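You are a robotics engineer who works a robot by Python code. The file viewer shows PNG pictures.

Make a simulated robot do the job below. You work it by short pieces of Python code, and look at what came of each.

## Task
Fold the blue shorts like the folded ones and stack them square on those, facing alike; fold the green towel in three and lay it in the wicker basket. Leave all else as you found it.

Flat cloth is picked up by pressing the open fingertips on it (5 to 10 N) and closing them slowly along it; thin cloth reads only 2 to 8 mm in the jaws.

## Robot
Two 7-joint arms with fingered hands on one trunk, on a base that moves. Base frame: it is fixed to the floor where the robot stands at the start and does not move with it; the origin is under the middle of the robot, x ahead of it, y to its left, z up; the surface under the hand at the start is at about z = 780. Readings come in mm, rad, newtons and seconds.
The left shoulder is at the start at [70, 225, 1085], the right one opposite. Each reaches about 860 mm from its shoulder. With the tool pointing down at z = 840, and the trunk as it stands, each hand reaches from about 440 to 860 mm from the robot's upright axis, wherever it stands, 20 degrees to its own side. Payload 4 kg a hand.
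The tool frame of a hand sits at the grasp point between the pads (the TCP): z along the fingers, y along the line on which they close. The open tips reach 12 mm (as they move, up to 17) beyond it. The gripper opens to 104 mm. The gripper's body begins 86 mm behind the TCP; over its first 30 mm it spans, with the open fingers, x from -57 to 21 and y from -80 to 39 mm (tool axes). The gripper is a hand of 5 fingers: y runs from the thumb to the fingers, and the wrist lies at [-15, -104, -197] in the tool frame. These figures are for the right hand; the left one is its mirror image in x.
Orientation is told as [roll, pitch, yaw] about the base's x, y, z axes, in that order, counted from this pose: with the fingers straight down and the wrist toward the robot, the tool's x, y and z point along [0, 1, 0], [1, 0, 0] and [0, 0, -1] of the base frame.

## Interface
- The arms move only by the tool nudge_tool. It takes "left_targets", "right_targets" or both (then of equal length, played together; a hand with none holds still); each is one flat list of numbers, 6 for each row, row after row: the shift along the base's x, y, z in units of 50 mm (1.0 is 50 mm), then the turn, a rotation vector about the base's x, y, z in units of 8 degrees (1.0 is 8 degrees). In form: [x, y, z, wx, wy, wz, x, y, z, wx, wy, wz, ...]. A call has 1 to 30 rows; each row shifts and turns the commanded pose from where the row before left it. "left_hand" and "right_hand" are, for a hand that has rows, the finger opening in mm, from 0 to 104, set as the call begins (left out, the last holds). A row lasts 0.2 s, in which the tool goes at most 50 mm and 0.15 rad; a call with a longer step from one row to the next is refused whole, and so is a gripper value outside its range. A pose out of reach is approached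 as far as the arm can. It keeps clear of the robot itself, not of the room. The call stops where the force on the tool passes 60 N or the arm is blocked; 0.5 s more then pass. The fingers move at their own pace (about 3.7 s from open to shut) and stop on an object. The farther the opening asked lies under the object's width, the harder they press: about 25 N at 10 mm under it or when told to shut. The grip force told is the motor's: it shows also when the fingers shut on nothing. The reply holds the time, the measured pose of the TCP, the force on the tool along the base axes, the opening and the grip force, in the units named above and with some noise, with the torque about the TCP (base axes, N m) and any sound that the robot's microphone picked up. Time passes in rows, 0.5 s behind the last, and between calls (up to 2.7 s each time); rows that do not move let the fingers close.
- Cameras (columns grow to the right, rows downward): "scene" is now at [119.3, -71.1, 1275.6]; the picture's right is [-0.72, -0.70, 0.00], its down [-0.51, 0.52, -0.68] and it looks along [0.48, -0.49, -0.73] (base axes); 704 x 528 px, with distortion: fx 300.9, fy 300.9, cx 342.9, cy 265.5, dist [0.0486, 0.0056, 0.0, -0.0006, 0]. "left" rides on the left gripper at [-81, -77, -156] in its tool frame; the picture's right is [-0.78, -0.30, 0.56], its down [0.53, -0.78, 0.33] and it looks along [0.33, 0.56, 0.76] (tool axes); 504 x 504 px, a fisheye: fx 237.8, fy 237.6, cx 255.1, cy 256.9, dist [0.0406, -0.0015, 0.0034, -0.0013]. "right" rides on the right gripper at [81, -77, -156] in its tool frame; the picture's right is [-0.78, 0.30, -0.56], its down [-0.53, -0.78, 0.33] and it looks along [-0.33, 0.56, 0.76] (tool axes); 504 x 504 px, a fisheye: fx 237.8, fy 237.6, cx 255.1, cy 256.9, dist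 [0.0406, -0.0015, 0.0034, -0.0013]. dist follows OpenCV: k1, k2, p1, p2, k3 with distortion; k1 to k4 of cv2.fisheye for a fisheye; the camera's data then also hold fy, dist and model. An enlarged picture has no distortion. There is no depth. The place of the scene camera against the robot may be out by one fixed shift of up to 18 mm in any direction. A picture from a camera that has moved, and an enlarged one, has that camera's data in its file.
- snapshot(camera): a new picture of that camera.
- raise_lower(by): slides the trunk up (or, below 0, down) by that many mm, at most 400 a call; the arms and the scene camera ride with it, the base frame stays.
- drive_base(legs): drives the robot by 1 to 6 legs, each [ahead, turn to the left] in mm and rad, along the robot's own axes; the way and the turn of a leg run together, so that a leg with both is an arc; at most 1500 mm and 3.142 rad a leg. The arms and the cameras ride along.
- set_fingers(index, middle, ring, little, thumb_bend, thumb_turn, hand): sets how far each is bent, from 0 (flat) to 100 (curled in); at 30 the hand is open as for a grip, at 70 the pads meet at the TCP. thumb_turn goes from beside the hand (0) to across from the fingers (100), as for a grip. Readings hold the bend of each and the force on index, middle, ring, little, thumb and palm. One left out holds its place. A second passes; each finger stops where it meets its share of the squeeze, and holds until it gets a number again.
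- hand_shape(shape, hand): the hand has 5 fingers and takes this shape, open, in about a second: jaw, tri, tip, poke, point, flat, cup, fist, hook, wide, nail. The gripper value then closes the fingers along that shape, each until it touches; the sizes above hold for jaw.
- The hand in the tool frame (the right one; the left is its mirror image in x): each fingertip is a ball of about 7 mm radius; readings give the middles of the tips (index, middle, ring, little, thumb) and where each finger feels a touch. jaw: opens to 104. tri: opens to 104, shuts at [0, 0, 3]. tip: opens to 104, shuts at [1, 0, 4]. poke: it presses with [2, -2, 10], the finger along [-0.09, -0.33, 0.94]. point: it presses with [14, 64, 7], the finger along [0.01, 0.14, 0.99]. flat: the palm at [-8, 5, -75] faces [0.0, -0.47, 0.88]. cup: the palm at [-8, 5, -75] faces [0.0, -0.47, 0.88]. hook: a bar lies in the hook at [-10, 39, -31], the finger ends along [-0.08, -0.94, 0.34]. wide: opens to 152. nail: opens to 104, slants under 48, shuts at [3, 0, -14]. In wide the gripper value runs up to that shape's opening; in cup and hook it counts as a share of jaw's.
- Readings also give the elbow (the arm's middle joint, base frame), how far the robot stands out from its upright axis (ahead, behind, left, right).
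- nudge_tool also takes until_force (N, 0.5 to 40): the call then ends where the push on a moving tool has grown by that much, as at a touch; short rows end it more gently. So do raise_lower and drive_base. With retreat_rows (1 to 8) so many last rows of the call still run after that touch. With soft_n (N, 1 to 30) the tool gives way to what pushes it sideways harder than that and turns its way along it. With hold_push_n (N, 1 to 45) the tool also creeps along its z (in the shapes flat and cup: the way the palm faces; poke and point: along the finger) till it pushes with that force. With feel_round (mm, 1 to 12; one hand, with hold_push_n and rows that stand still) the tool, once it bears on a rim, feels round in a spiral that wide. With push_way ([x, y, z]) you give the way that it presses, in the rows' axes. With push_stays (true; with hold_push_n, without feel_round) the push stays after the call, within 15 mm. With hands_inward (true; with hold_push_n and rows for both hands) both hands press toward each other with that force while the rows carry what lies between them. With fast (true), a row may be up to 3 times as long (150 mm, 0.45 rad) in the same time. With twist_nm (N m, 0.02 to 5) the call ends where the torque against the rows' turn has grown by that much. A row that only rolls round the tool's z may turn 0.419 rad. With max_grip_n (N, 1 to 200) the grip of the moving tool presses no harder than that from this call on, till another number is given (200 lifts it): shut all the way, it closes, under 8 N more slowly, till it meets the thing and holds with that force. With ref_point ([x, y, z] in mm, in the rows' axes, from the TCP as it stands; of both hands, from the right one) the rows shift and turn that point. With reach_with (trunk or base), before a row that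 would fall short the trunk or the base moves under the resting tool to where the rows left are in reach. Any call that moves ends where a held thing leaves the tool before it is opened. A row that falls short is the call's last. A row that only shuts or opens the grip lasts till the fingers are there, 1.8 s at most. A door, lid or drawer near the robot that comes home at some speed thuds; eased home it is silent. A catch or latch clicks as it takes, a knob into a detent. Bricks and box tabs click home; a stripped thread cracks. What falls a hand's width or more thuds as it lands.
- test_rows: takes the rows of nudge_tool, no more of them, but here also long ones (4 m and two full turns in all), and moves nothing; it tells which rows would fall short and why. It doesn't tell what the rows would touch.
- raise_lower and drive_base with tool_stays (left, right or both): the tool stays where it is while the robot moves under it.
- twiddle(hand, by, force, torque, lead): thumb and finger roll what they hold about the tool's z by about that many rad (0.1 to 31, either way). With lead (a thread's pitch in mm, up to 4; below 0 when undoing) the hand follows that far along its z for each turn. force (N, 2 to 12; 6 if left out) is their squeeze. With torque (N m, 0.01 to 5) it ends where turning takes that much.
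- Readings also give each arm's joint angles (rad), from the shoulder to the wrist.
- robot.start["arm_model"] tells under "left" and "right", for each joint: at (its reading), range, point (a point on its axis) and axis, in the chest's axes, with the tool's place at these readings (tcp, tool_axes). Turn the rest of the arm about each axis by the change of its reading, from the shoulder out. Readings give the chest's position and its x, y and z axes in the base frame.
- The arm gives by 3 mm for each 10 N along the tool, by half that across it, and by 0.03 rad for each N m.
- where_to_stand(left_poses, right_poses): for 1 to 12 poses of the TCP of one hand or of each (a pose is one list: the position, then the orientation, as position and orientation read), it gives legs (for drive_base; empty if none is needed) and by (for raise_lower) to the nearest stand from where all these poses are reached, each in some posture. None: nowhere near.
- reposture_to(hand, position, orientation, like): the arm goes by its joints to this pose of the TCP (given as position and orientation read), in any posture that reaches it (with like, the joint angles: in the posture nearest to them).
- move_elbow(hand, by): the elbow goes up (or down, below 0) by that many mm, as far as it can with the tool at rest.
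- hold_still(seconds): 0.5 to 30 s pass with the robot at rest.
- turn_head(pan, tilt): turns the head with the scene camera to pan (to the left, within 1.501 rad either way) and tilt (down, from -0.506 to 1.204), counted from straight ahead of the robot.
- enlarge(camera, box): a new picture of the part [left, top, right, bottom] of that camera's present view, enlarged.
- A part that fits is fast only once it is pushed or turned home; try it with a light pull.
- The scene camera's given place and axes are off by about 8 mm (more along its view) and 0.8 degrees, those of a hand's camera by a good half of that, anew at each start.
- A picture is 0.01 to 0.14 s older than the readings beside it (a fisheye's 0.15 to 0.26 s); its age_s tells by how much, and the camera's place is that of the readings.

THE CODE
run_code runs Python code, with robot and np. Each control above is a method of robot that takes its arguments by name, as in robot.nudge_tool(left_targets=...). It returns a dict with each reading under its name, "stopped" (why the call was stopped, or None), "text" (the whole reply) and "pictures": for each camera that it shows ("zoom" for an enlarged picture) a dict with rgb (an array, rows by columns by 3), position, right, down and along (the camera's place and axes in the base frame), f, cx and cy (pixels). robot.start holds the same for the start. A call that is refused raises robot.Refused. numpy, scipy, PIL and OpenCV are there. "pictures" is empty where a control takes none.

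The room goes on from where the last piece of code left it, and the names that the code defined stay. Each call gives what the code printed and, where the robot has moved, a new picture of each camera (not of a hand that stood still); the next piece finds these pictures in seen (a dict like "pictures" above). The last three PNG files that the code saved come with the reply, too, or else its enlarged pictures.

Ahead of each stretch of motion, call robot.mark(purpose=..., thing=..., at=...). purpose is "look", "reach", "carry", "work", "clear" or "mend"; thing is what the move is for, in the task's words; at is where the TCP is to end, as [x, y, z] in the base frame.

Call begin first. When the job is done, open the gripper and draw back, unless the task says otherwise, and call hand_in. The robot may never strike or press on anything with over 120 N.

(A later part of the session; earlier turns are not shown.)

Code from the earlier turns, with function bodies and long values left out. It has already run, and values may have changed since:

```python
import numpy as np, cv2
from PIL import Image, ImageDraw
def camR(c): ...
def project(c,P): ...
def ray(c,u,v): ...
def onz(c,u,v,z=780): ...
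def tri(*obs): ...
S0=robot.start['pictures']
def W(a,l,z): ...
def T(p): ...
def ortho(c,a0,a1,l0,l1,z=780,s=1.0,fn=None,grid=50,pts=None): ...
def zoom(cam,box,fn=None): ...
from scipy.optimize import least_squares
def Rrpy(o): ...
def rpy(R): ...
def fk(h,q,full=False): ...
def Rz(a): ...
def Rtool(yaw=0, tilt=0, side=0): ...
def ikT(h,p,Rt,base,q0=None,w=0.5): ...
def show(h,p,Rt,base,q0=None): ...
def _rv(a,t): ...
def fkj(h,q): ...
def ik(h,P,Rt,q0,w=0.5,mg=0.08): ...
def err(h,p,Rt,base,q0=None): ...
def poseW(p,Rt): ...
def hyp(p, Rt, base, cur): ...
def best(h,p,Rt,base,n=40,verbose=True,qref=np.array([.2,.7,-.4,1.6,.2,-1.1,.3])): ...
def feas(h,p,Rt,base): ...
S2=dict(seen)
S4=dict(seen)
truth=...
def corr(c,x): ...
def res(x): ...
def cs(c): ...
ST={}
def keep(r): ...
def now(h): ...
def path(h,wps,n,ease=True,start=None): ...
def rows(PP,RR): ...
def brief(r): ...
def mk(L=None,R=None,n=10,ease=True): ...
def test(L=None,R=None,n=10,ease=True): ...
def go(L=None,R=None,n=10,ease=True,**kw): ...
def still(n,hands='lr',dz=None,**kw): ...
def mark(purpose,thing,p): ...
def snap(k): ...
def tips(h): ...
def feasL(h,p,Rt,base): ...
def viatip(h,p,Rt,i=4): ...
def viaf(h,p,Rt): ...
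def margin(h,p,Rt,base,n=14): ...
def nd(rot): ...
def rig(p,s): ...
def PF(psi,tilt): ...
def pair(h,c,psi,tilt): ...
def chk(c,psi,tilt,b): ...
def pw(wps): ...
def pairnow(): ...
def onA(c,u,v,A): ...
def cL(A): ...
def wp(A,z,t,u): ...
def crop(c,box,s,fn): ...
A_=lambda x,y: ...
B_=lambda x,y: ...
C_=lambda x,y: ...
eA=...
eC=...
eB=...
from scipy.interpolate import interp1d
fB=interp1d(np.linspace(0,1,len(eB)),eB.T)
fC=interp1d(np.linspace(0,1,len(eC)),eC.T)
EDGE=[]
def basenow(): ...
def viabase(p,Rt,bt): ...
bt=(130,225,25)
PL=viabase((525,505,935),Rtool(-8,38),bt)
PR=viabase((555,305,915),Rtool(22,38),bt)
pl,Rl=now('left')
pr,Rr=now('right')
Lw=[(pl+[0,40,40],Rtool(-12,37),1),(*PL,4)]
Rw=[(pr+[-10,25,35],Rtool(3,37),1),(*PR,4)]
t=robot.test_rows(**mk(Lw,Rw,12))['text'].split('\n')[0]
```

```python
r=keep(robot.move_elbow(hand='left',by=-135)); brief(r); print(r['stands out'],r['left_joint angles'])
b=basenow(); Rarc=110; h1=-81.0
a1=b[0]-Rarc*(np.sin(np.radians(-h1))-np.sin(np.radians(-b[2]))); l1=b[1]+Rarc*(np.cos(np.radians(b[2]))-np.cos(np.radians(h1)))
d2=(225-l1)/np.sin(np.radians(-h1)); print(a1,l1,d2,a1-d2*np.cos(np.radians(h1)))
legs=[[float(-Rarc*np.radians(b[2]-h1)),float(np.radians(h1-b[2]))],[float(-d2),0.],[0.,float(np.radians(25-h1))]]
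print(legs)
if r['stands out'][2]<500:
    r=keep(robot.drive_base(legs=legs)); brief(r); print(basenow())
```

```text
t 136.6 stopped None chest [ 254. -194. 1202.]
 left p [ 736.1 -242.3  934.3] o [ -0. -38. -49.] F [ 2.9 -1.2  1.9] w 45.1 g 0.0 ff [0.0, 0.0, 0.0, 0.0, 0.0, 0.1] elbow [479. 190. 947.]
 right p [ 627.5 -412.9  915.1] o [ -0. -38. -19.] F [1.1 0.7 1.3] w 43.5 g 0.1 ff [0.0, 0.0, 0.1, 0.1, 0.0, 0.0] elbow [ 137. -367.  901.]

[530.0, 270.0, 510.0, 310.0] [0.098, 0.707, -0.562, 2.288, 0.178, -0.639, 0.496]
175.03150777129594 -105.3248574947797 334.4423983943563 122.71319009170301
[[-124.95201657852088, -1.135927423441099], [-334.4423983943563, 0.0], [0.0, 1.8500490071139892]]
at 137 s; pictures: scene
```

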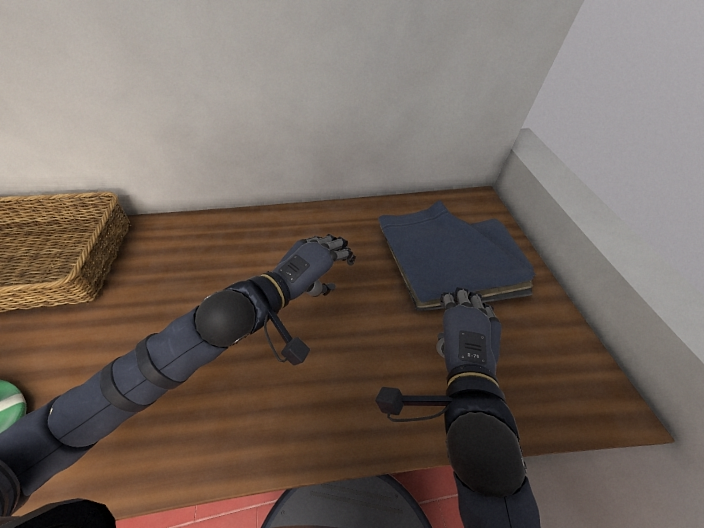

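```python
r=keep(robot.drive_base(legs=legs)); brief(r); print(basenow())
S5={k:snap(k) for k in ('scene','left','right')}
```

```text
t 145.9 stopped None chest [ 117.  227. 1202.]
 left p [509.1 512.7 934.2] o [ -0. -38.  -7.] F [ 1.7 -1.2  2. ] w 45.1 g 0.1 ff [0.0, 0.1, 0.0, 0.1, 0.0, 0.0] elbow [ 29. 664. 947.]
 right p [542.2 313.3 914.9] o [  0. -38.  23.] F [-0.1 -2.1  1.3] w 43.5 g 0.1 ff [0.1, 0.0, 0.1, 0.0, 0.0, 0.0] elbow [147.  21. 901.]

(np.float64(117.4030878231879), np.float64(226.92193584927136), np.float64(25.929017365920178), np.float64(1202.0))
at 146 s; pictures: scene, right, left
```

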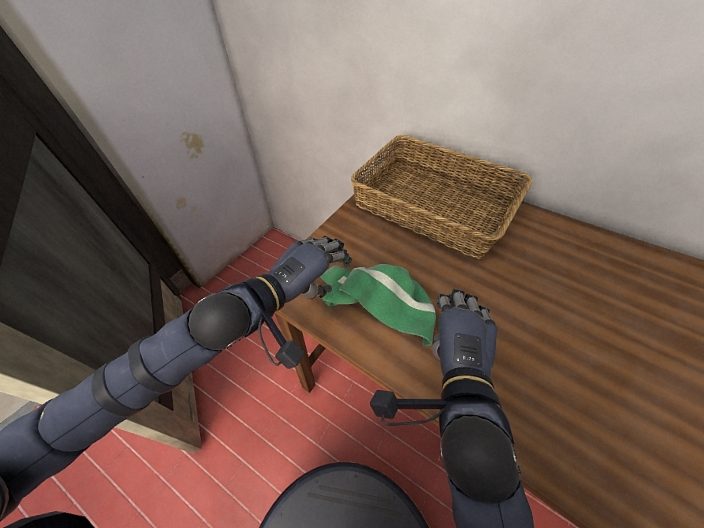

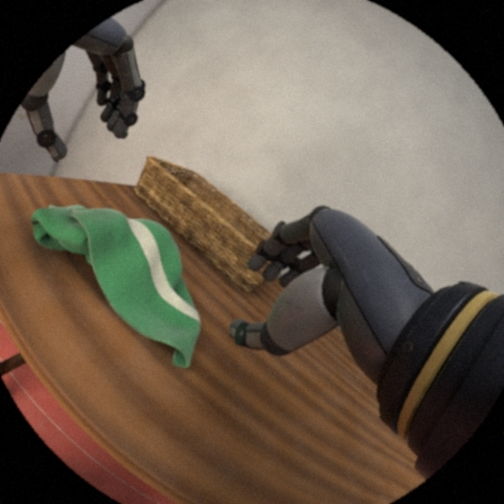

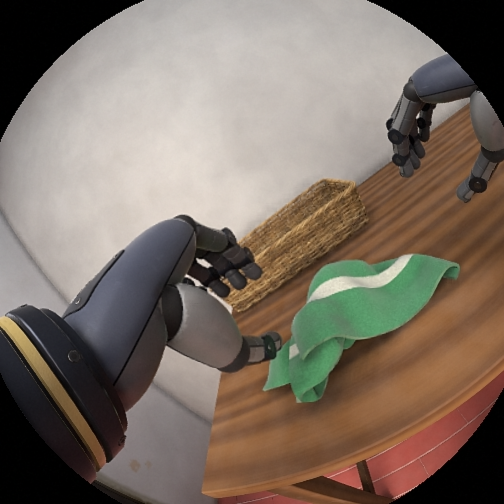

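```python
zs=zoom('scene',[310,250,450,355],'a.png'); zl=zoom('left',[255,215,475,435],'b.png'); zr=zoom('right',[15,180,215,380],'c.png')
ZB=zoom('scene',[340,120,540,270])
```

```text
at 146 s; pictures: a.png, b.png, c.png
```

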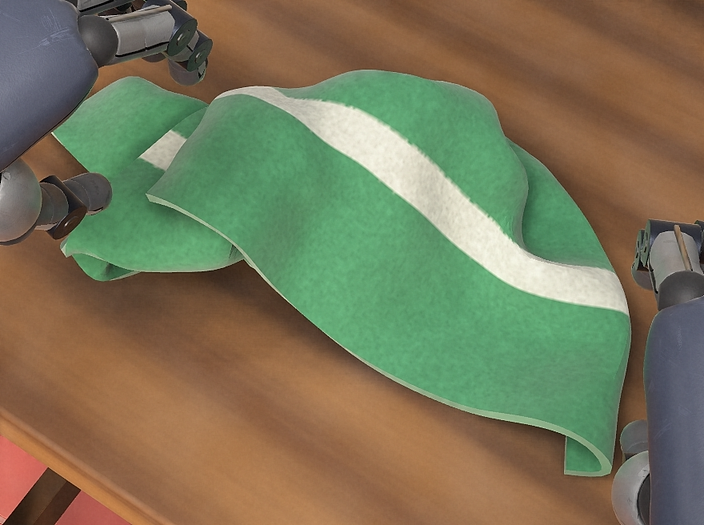

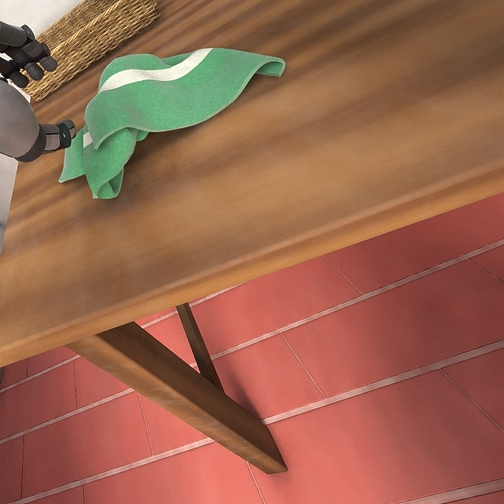

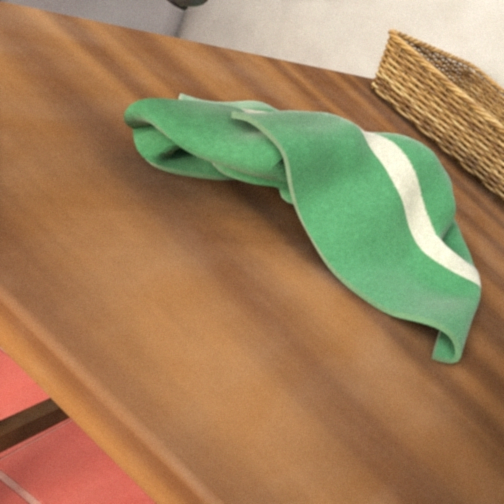

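```python
zl2=zoom('left',[275,315,365,405],'a.png')
zl3=zoom('left',[400,235,475,310],'b.png')
for nm,ob in dict(c1=((cs(zs),147,197),(zr,232,114),(zl,100,146)),c2=((cs(zs),565,474),(zr,433,358),(zl,281,77)),lumptip=((cs(zs),62,250),(zr,126,118),(zl,95,196))).items():
    p,e=tri(*ob); print(nm,T(p).round(),e,T(tri(*ob[:2])[0]).round(),T(tri(*ob[1:])[0]).round(),T(tri(ob[0],ob[2])[0]).round())
eS=np.array([(147,197),(190,215),(222,233),(247,260),(290,305),(335,345),(390,380),(440,402),(490,415),(540,425),(575,436),(600,455),(610,470)])
eR=np.array([(232,114),(258,124),(278,148),(290,185),(305,228),(330,270),(360,297),(395,318),(430,326),(450,336),(458,355)])
fR=interp1d(np.linspace(0,1,len(eR)),eR.T); E2=[]
for a in eS:
    o=min([(tri((cs(zs),*a),(zr,*fR(s)))[1][0]+0,s) for s in np.linspace(0,1,200)]); p,e=tri((cs(zs),*a),(zr,*fR(o[1]))); E2.append(T(p)); print(a,T(p).round(),e)
```

```text
c1 [533. 525. 839.] [3.1, 3.5, 6.3] [534. 525. 842.] [526. 519. 844.] [547. 531. 819.]
c2 [551. 327. 783.] [2.7, 4.9, 5.6] [549. 327. 791.] [543. 330. 790.] [555. 324. 774.]
lumptip [504. 552. 813.] [2.4, 3.6, 5.3] [504. 549. 819.] [502. 551. 814.] [519. 564. 785.]
[147 197] [535. 525. 842.] [0.0, 0.0]
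[190 215] [535. 502. 848.] [0.0, 0.0]
[222 233] [539. 489. 839.] [0.1, 0.1]
[247 260] [541. 477. 828.] [0.1, 0.1]
[290 305] [543. 455. 808.] [0.1, 0.1]
[335 345] [542. 431. 798.] [0.1, 0.1]
[390 380] [544. 405. 793.] [0.0, 0.0]
[440 402] [547. 382. 793.] [0.2, 0.2]
[490 415] [553. 362. 795.] [0.1, 0.1]
[540 425] [556. 342. 804.] [0.2, 0.2]
[575 436] [561. 328. 801.] [0.2, 0.2]
[600 455] [564. 317. 792.] [0.7, 0.7]
[610 470] [558. 314. 797.] [4.0, 4.0]
at 146 s; pictures: a.png, b.png
```

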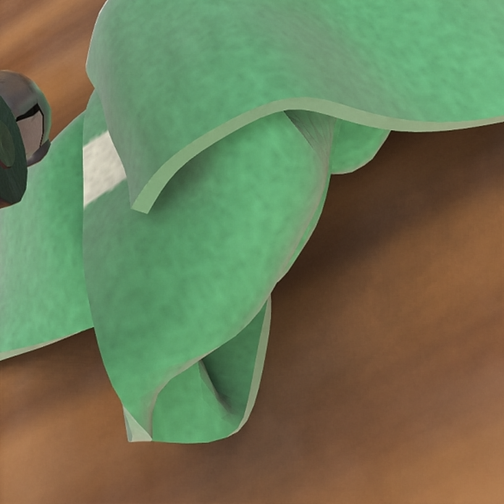

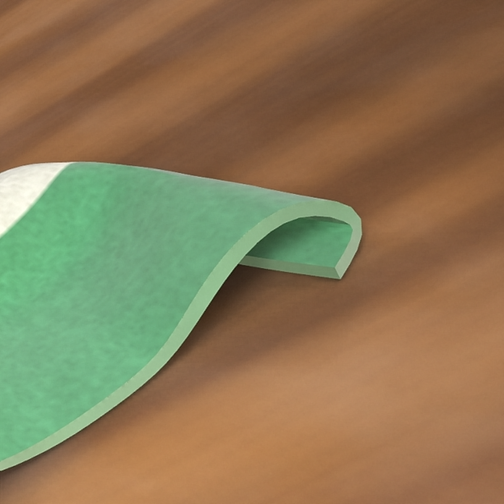

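```python
def overlay(c,fn=None,extra=None):
    I=Image.fromarray(c['rgb']); d=ImageDraw.Draw(I)
    for h in ('left','right'):
        for p in tips(h):
            P=W(*p); uv=project(c,P); dist=np.linalg.norm(P-c['position']); 
            if not np.all(np.abs(uv)<2000): continue
            rr=np.linalg.norm(project(c,P+7*np.array(c['right']))-uv)
            d.ellipse([uv[0]-rr,uv[1]-rr,uv[0]+rr,uv[1]+rr],outline='red')
    for p in (extra if extra is not None else []):
        uv=project(c,W(*p)); d.ellipse([uv[0]-2,uv[1]-2,uv[0]+2,uv[1]+2],fill='yellow')
    if fn: I.save(fn)
    return I
a1=zoom('left',[170,220,320,370]); a2=zoom('left',[380,100,504,224]); b1=zoom('right',[195,215,345,365]); b2=zoom('right',[20,70,150,200])
I=Image.new('RGB',(1008,504)); I.paste(overlay(a1),(0,0)); I.paste(overlay(a2),(504,0)); I.save('a.png')
I=Image.new('RGB',(1008,504)); I.paste(overlay(b1),(0,0)); I.paste(overlay(b2),(504,0)); I.save('b.png')
c1_=zoom('scene',[290,225,400,308]); overlay(cs(c1_),'c.png')
```

```text
at 146 s; pictures: a.png, b.png, c.png
```

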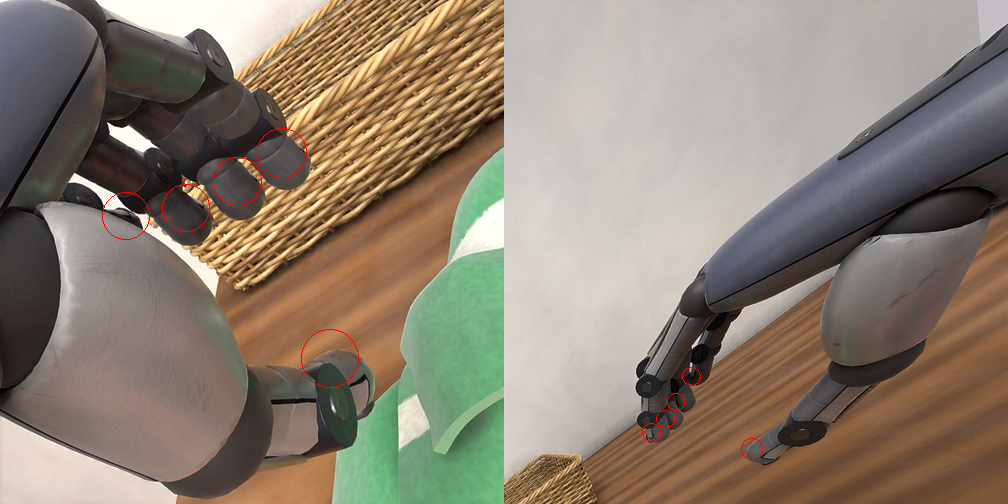

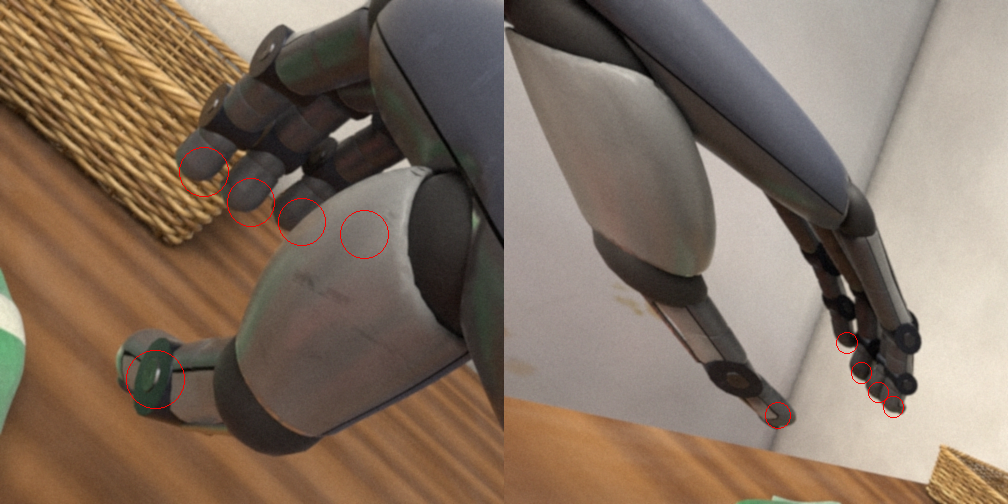

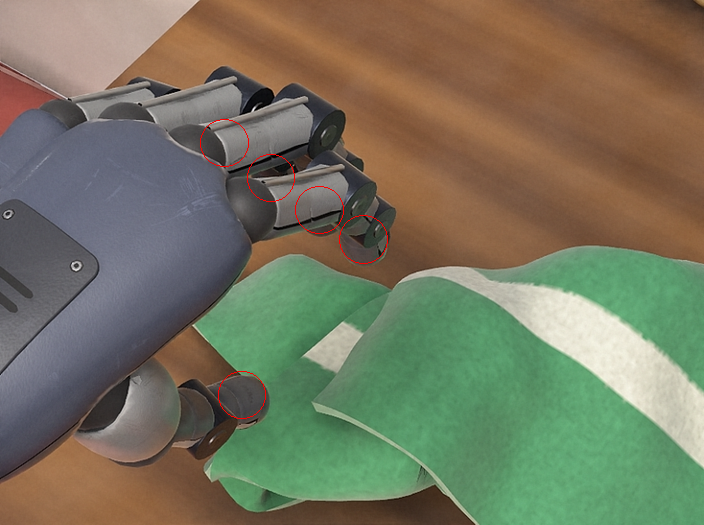

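```python
tl,tr=tips('left'),tips('right')
OB={'left':[(a1,tl[0],(285,164)),(a1,tl[1],(238,194)),(a1,tl[2],(188,220)),(a1,tl[4],(345,378)),(a2,tr[0],(150,433)),(a2,tr[4],(254,450))],
    'right':[(b1,tr[0],(201,157)),(b1,tr[1],(251,187)),(b1,tr[2],(300,207)),(b1,tr[4],(146,359)),(b2,tl[0],(391,403)),(b2,tl[4],(275,414))]}
OB2={'left':[(S4['left'],dict(cr=(786,-75),wf=(992,219),hfo=(1109,-272),hif=(820,-265),bc=(787,157))),(S2['left'],dict(cr=(783,-70),hno=(467,-256),hin=(750,-258),hif=(820,-258)))],
     'right':[(S4['right'],dict(cr=(788,-72),hif=(822,-260),hin=(755,-259),hno=(474,-260)))]}
XH={}
for h in OB:
    def resh(x):
        x9=np.r_[x,0,0,0]; o=[]
        for c,p,uv in OB[h]: o+=list((project(corr(c,x9),W(*p))-uv)/c['f']*np.linalg.norm(W(*p)-c['position'])/1.2)
        for c,d in OB2[h]:
            for k,(a,l) in d.items(): o+=list((project(corr(c,x9),W(*truth[k]))-project(c,W(a,l,783)))/1.2)
        return np.r_[o,x[:3]/5,x[3:]/0.009]
    s=least_squares(resh,np.zeros(6)); XH[h]=np.r_[s.x,0,0,0]; print(h,s.x[:3],np.degrees(s.x[3:]),np.abs(resh(s.x)[:-6]).round(1))
def cl_(c): return corr(c,XH['left'])
def cr_(c): return corr(c,XH['right'])
for nm,ob in dict(c1=((cs(zs),147,197),(cr_(zr),232,114),(cl_(zl2),139,211)),c2=((cs(zs),565,474),(cr_(zr),433,358),(cl_(zl3),339,277)),lumptip=((cs(zs),62,250),(cr_(zr),126,118),(cl_(zl2),130,440))).items():
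    p,e=tri(*ob); print(nm,T(p).round(),e)
E2=[]
for a in eS:
    o=min([(tri((cs(zs),*a),(cr_(zr),*fR(s)))[1][0]+0,s) for s in np.linspace(0,1,200)]); p,e=tri((cs(zs),*a),(cr_(zr),*fR(o[1]))); E2.append(T(p)); print(a,T(p).round(),e)
```

```text
left [-1.3  -3.19  3.02] [ 0.15 -0.06 -0.3 ] [0.3 0.3 0.6 0.5 0.3 0.2 1.8 0.9 1.3 0.  0.1 0.3 0.1 0.1 0.2 0.3 1.2 0.  0.3 0.4 0.2 1.  0.1 0.1 1.8 0.1 0.3 1.2 0.6 0. ]
right [ 1.89  4.83 -1.15] [-0.25  0.31 -0.35] [0.2 0.3 0.6 0.3 0.1 0.3 1.6 0.6 1.1 1.  0.6 1.1 0.1 0.1 0.4 0.2 0.4 0.3 0.7 1.1]
c1 [537. 529. 835.] [2.3, 1.4, 2.3]
c2 [554. 326. 780.] [1.5, 2.0, 1.6]
lumptip [506. 554. 811.] [2.9, 1.2, 3.0]
[147 197] [537. 527. 838.] [0.1, 0.1]
[190 215] [538. 504. 843.] [0.0, 0.0]
[222 233] [543. 492. 832.] [0.1, 0.1]
[247 260] [545. 479. 819.] [0.0, 0.0]
[290 305] [546. 457. 801.] [0.1, 0.1]
[335 345] [547. 433. 790.] [0.2, 0.2]
[390 380] [548. 406. 785.] [0.3, 0.3]
[440 402] [552. 383. 783.] [0.1, 0.1]
[490 415] [558. 362. 785.] [0.2, 0.2]
[540 425] [560. 342. 795.] [0.1, 0.1]
[575 436] [564. 328. 796.] [0.1, 0.1]
[600 455] [568. 316. 785.] [0.1, 0.1]
[610 470] [561. 313. 791.] [2.8, 2.8]
at 146 s; pictures: none, as the robot has not moved
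```

```python
TH=np.array([0,-25,3.])
def viath(p,Rt): return np.array(p,float)-Rt@TH
RL=Rtool(-8,38); RR=Rtool(22,38)
Lw=[(viath((507,511,862),RL),RL,2),(viath((516,508,837),RL),RL,3)]; Rw=[(viath((533,324,830),RR),RR,2),(viath((541,327,791),RR),RR,3)]
t=robot.test_rows(**mk(Lw,Rw,8))['text'].split('\n')[0]; print(t)
if t.startswith('every'):
    r=go(Lw,Rw,n=8,left_hand=35,right_hand=35)
print(tips('left')[4],tips('right')[4])
zl=zoom('left',[200,230,370,400]); zr=zoom('right',[140,230,310,400]); zs=zoom('scene',[310,250,460,362])
overlay(cl_(zl),'a.png',E2); overlay(cr_(zr),'b.png',E2); overlay(cs(zs),'c.png',E2)
```

```text
every row is in reach
t 148.7 stopped None chest [ 117.  227. 1202.]
 left p [532.3 505.8 854.8] o [ -0. -38.  -8.] F [1.9 0.8 2. ] w 36.1 g 0.0 ff [0.0, 0.0, 0.0, 0.0, 0.0, 0.0] elbow [ 35. 635. 927.]
 right p [557.2 333.5 808.4] o [ -0. -38.  22.] F [ 0.5 -0.5  1.3] w 35.2 g 0.2 ff [0.0, 0.0, 0.0, 0.0, 0.0, 0.0] elbow [226. -30. 887.]
left joints allow a turn about the tool's z of: [5.061, -0.873] right joints allow a turn about the tool's z of: [0.524, -5.585]
[515.23 507.94 837.04] [539.92 327.08 790.59]
at 149 s; pictures: scene, right, left, a.png, b.png, c.png
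```

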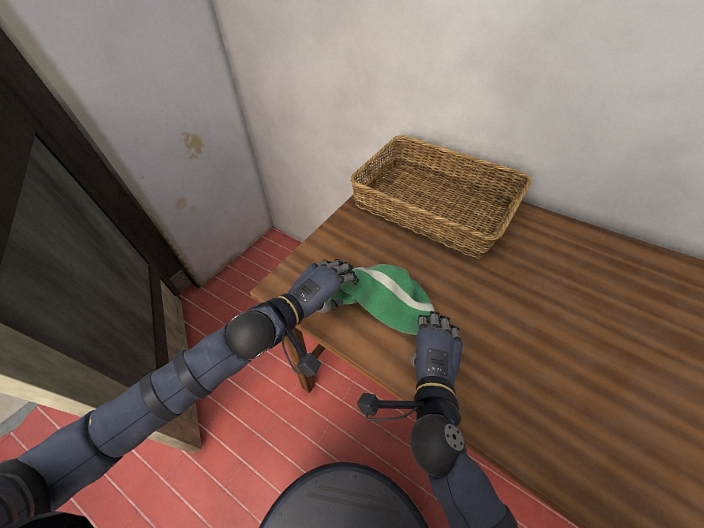

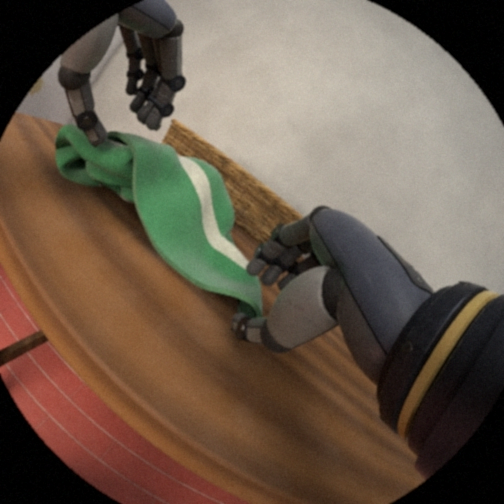

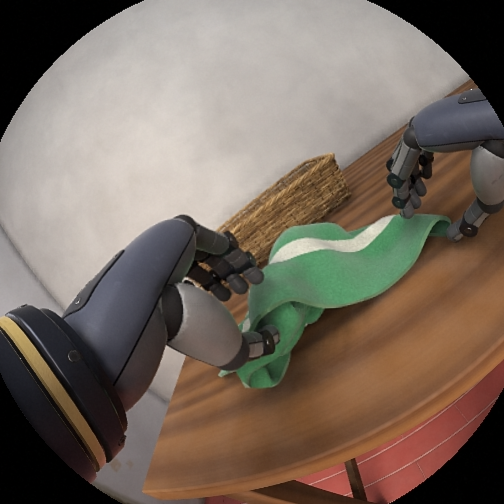

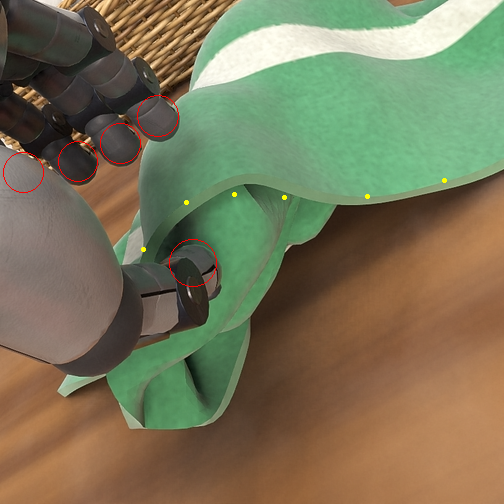

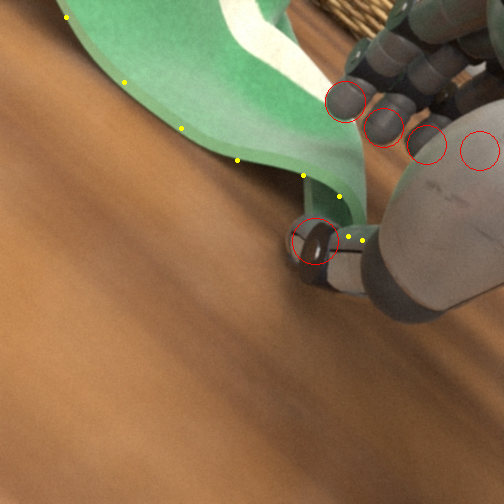

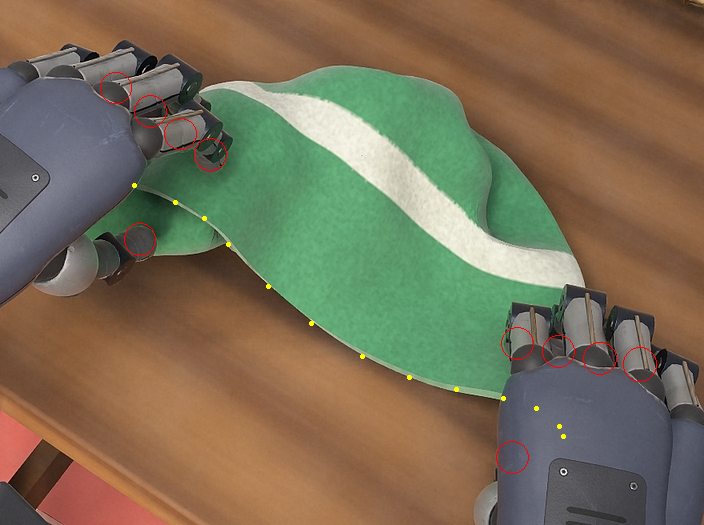

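```python
r=go([(viath((545,504,835),RL),RL)],[(viath((568,338,789.5),RR),RR)],n=5)
print(tips('left')[4],tips('right')[4])
zl=zoom('left',[200,230,370,400]); zr=zoom('right',[140,230,310,400])
overlay(cl_(zl),'a.png'); overlay(cr_(zr),'b.png'); zoom('right',[50,70,190,210],'c.png')
```

```text
t 150.1 stopped None chest [ 118.  227. 1203.]
 left p [563.4 501.5 852.7] o [ -0. -38.  -8.] F [0.4 1.  1. ] w 36.1 g 0.0 ff [0.0, 0.1, 0.1, 0.0, 0.0, 0.0] elbow [ 66. 631. 920.]
 right p [584.8 344.8 807.5] o [ -0. -38.  22.] F [-0.5 -2.2  1.5] w 35.2 g 0.1 ff [0.0, 0.0, 0.0, 0.1, 0.0, 0.1] elbow [264. -23. 882.]
left joints allow a turn about the tool's z of: [5.061, -0.698] right joints allow a turn about the tool's z of: [0.698, -5.585]
[545.04 503.31 834.02] [567.52 338.32 789.73]
at 150 s; pictures: scene, right, left, a.png, b.png, c.png
```

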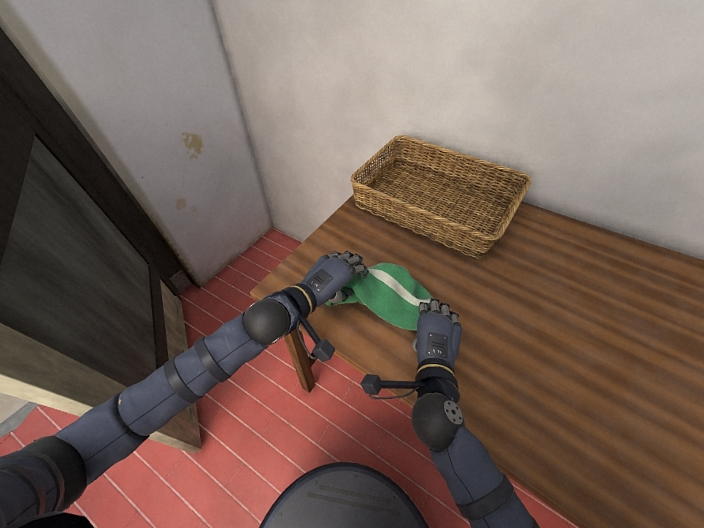

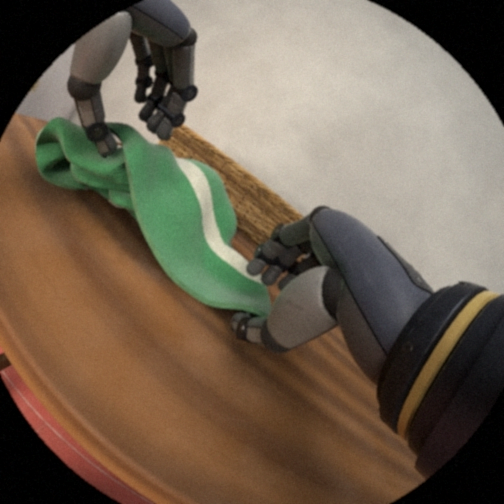

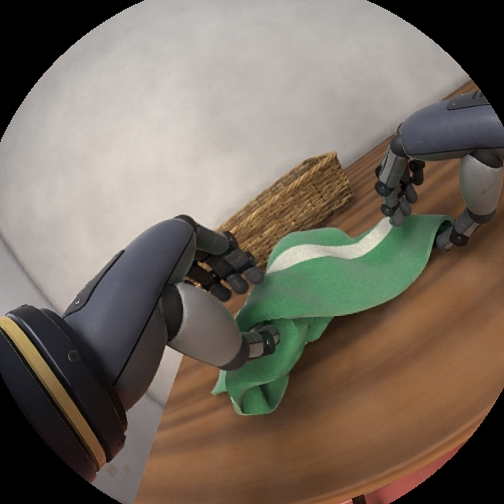

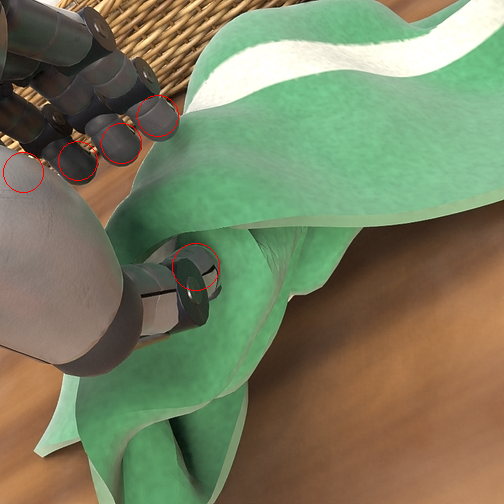

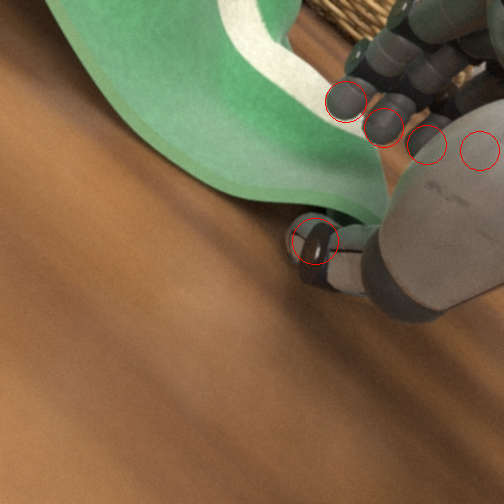

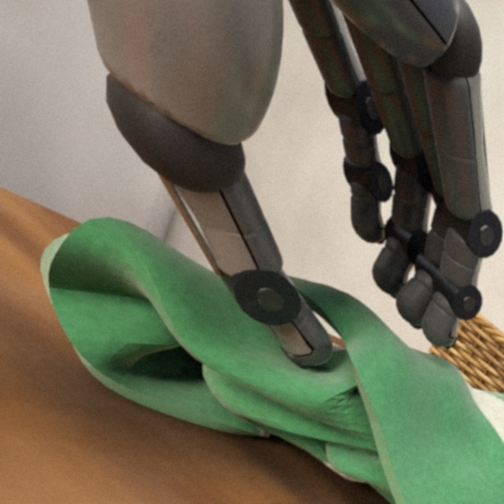

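```python
za=zoom('left',[410,190,490,270]); zb=zoom('right',[70,100,160,190]); zc=zoom('scene',[315,262,445,360])
overlay(cl_(za),'a.png'); overlay(cr_(zb),'b.png'); overlay(cs(zc),'c.png')
```

```text
at 150 s; pictures: a.png, b.png, c.png
```

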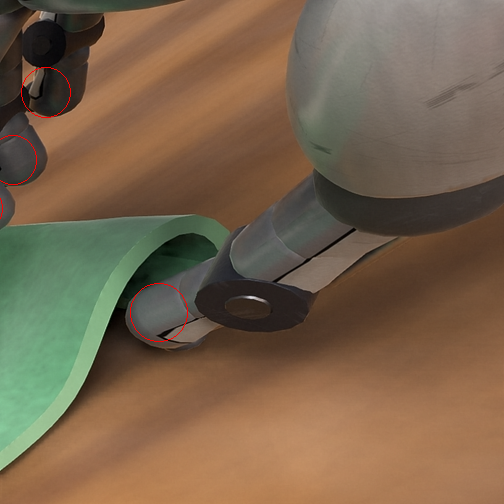

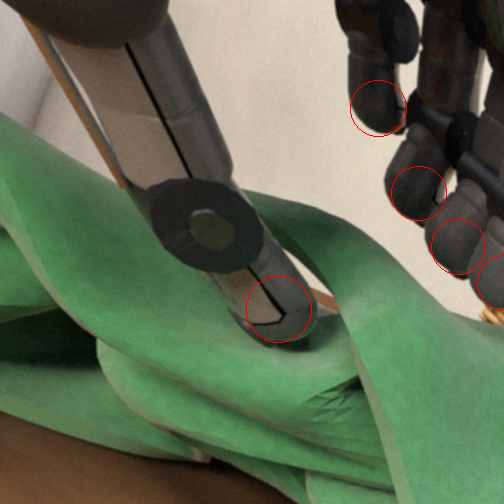

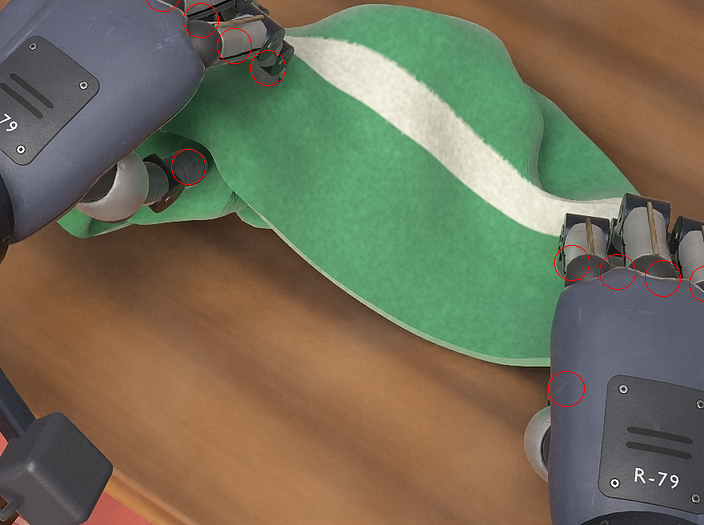

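```python
def curve(cA,ptsA,cB,ptsB):
    pb=np.array(ptsB,float); f=interp1d(np.linspace(0,1,len(pb)),pb.T); out=[]
    for a in ptsA:
        o=min([(tri((cA,*a),(cB,*f(s)))[1][0],s) for s in np.linspace(0,1,150)]); p,e=tri((cA,*a),(cB,*f(o[1]))); out.append(T(p)); print(a,T(p).round(),e)
    return out
Rc_=[(245,210),(258,222),(300,260),(335,298),(352,330),(358,365),(375,420),(400,490)]
curve(cs(zc),[(163,131),(182,135),(200,143),(218,170),(235,192)],cr_(zb),Rc_)
curve(cl_(zl),[(150,255),(175,235),(215,226),(260,226)],cr_(zb),Rc_)
curve(cl_(za),[(75,370),(95,310),(120,268),(155,238),(195,225)],cr_(zr),[(100,100),(170,165),(230,192),(290,198),(330,202),(365,217),(385,225)]);
```

```text
(163, 131) [547. 517. 845.] [0.1, 0.1]
(182, 135) [551. 510. 844.] [0.1, 0.1]
(200, 143) [552. 503. 842.] [0.1, 0.1]
(218, 170) [546. 490. 842.] [0.1, 0.1]
(235, 192) [544. 481. 836.] [0.1, 0.1]
(150, 255) [546. 512. 845.] [0.0, 0.0]
(175, 235) [553. 504. 842.] [0.0, 0.0]
(215, 226) [539. 488. 846.] [0.0, 0.0]
(260, 226) [517. 473. 852.] [0.0, 0.0]
(75, 370) [566. 361. 790.] [0.1, 0.1]
(95, 310) [572. 348. 797.] [0.1, 0.1]
(120, 268) [574. 338. 801.] [0.1, 0.1]
(155, 238) [570. 330. 806.] [0.1, 0.1]
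(195, 225) [559. 330. 812.] [0.0, 0.0]
at 150 s; pictures: none, as the robot has not moved
```

```python
r=go([(viath((557,507,835),RL),RL)],[(viath((581,340,790),RR),RR)],n=3)
zb=zoom('right',[70,100,160,190],'a.png'); za=zoom('left',[410,190,490,270],'b.png')
zc=zoom('scene',[315,262,445,360],'c.png')
```

```text
t 151.6 stopped None chest [ 117.  227. 1203.]
 left p [574.6 504.8 852.7] o [ -0. -38.  -8.] F [-0.5 -1.2 -0.4] w 36.1 g 0.0 ff [0.1, 0.0, 0.1, 0.0, 0.0, 0.0] elbow [ 76. 633. 921.]
 right p [597.4 347.3 808. ] o [  0. -38.  22.] F [-1.6 -0.8  1.5] w 35.2 g 0.1 ff [0.0, 0.1, 0.0, 0.0, 0.1, 0.0] elbow [271. -18. 880.]
left joints allow a turn about the tool's z of: [5.061, -0.698] right joints allow a turn about the tool's z of: [0.698, -5.585]
at 152 s; pictures: scene, right, left, a.png, b.png, c.png
```

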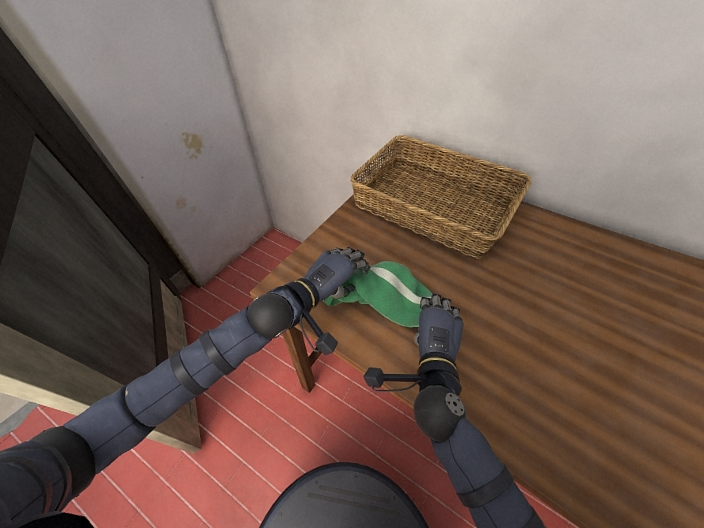

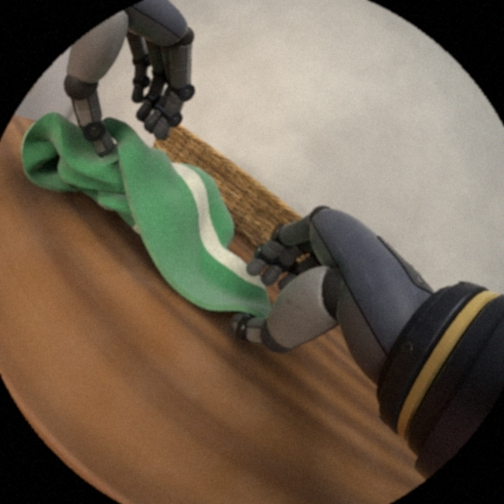

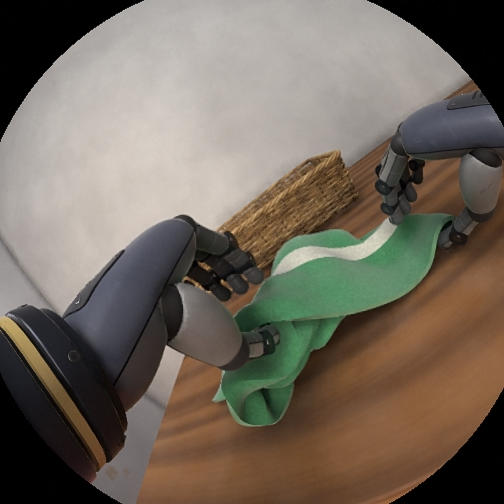

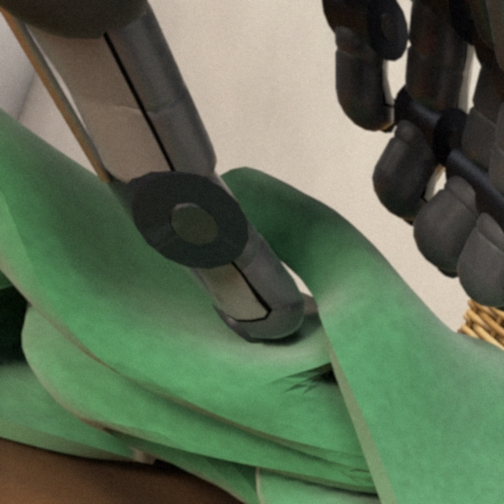

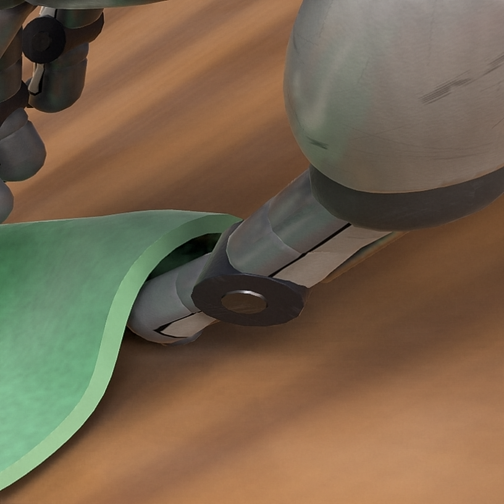

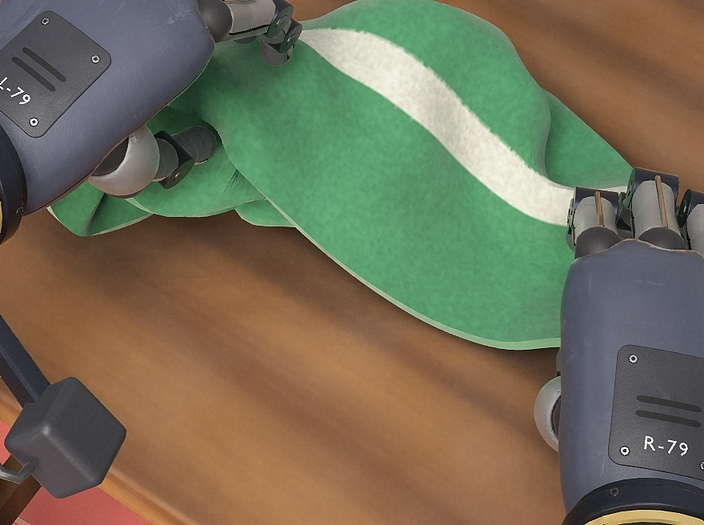

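```python
pl,Rl=now('left'); pr,Rr=now('right')
Lw=[(pl+[8,0,-1],Rl,4),(pl+[8.5,0,-1],Rl,9)]; Rw=[(pr+[5,1,0],Rr,4),(pr+[5.5,1,0],Rr,9)]
r=go(Lw,Rw,n=9,ease=False,left_hand=0,right_hand=0,max_grip_n=14)
print(r['left_fingertips'],r['right_fingertips'])
I=Image.new('RGB',(1008,504)); I.paste(Image.fromarray(zoom('right',[70,90,180,200])['rgb']),(0,0)); I.paste(Image.fromarray(zoom('left',[200,240,340,380])['rgb']),(504,0)); I.save('a.png')
I=Image.new('RGB',(1008,504)); I.paste(Image.fromarray(zoom('left',[385,170,485,270])['rgb']),(0,0)); I.paste(Image.fromarray(zoom('right',[170,240,310,380])['rgb']),(504,0)); I.save('b.png')
```

```text
t 153.9 stopped None chest [ 118.  227. 1203.]
 left p [582.7 504.8 851.6] o [ -0. -38.  -8.] F [ 1.7 -1.4  1.8] w 0.0 g 14.0 ff [0.1, 0.0, 0.1, 0.0, 0.1, 0.0] elbow [ 85. 632. 921.]
 right p [602.4 348.4 807.5] o [  0. -38.  22.] F [-1.5 -0.8  0.3] w 0.0 g 13.4 ff [0.0, 0.1, 0.1, 0.0, 0.0, 0.0] elbow [275. -17. 880.]
left joints allow a turn about the tool's z of: [5.061, -0.698] right joints allow a turn about the tool's z of: [0.698, -5.585]
[[-7.1, 4.9, 4.3], [10.3, 4.4, 6.7], [26.9, 0.4, 1.1], [43.6, 0.3, -11.7], [0.1, -12.3, 5.4]] [[5.9, 5.2, 5.4], [-11.6, 2.7, 5.5], [-27.9, -0.4, -0.3], [-42.8, 1.9, -11.7], [0.7, -9.2, 4.1]]
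at 154 s; pictures: scene, right, left, a.png, b.png
```

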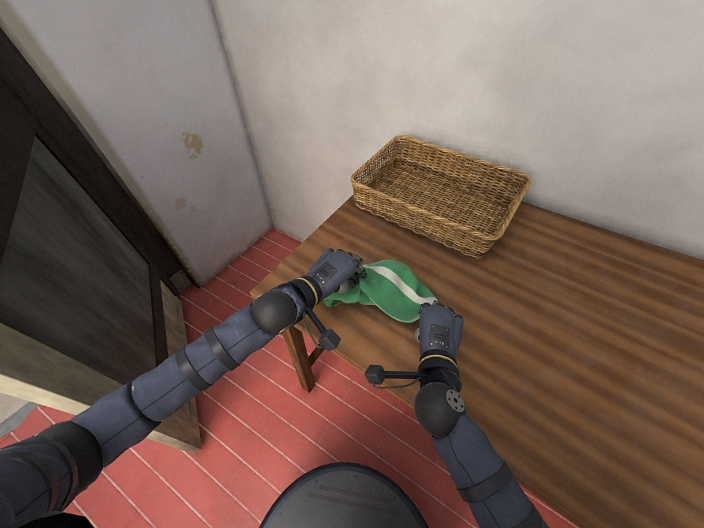

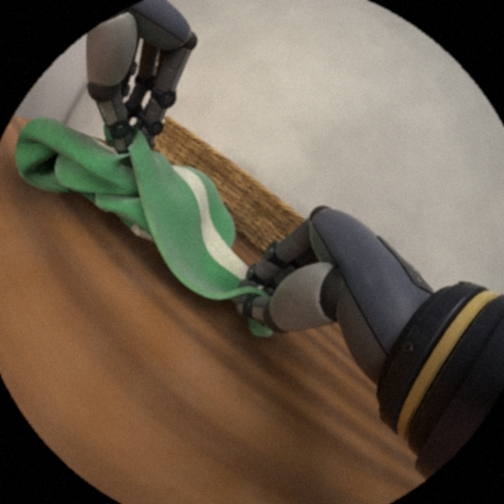

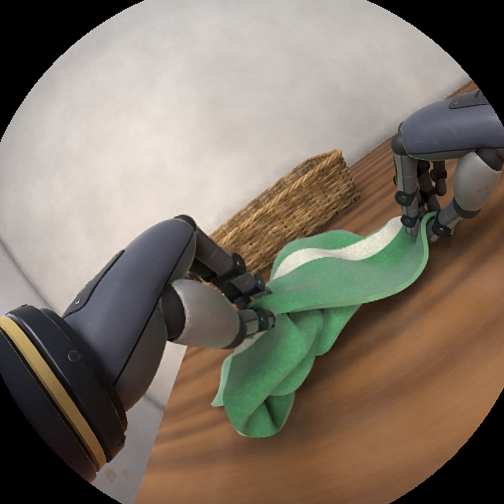

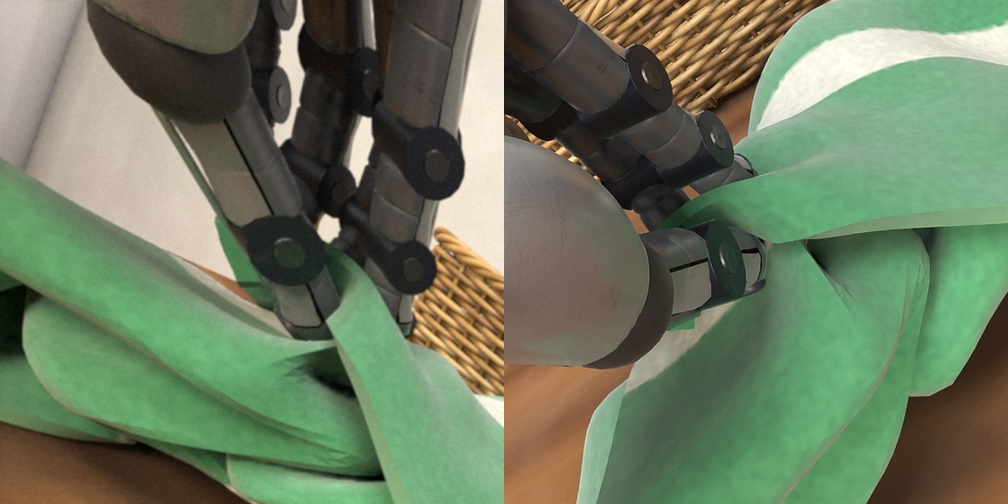

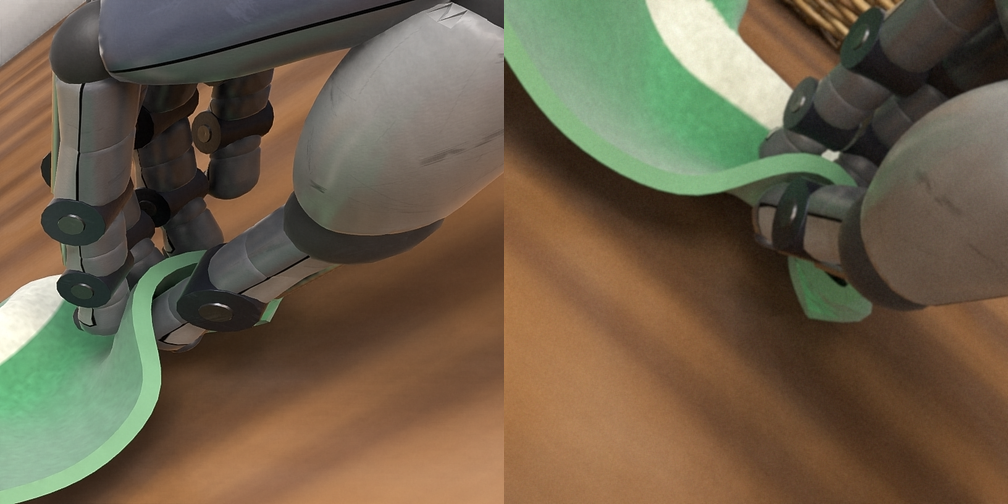

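```python
def tp(c,psi,tilt,w,toe=12,dz=0):
    M=Rz(np.radians(psi)); c=np.array(c,float)
    return (c+M@[0,w/2,dz],Rtool(psi-toe,tilt)),(c+M@[0,-w/2,-dz],Rtool(psi+toe,tilt))
def tw(wps):
    L=[];R=[]
    for c,psi,tilt,w,toe,u in wps:
        a,b=tp(c,psi,tilt,w,toe); L.append((*a,u)); R.append((*b,u))
    return L,R
mark('work','green towel',(640,330,1250))
Lw,Rw=tw([((600,426,900),7,32,170,14,1),((635,420,1000),7,26,180,12,2.3)])
t=robot.test_rows(**mk(Lw,Rw,11))['text'].split('\n')[0]; print(t)
if t.startswith('every'): r=go(Lw,Rw,n=11)
```

```text
every row is in reach
t 156.7 stopped None chest [ 118.  227. 1202.]
 left p [ 624.8  508.9 1000.4] o [  1. -26.  -6.] F [1.5 0.  0.6] w 0.0 g 14.1 ff [0.0, 0.0, 0.0, 0.1, 0.0, 0.1] elbow [209. 670. 980.]
 right p [ 646.1  330.4 1000.9] o [  0. -26.  19.] F [-2.1 -1.1 -0.5] w 0.0 g 14.1 ff [0.0, 0.0, 0.0, 0.0, 0.0, 0.0] elbow [422.  54. 904.]
left joints allow a turn about the tool's z of: [3.665, -1.571] right joints allow a turn about the tool's z of: [0.873, -4.712]
at 157 s; pictures: scene, right, left
```

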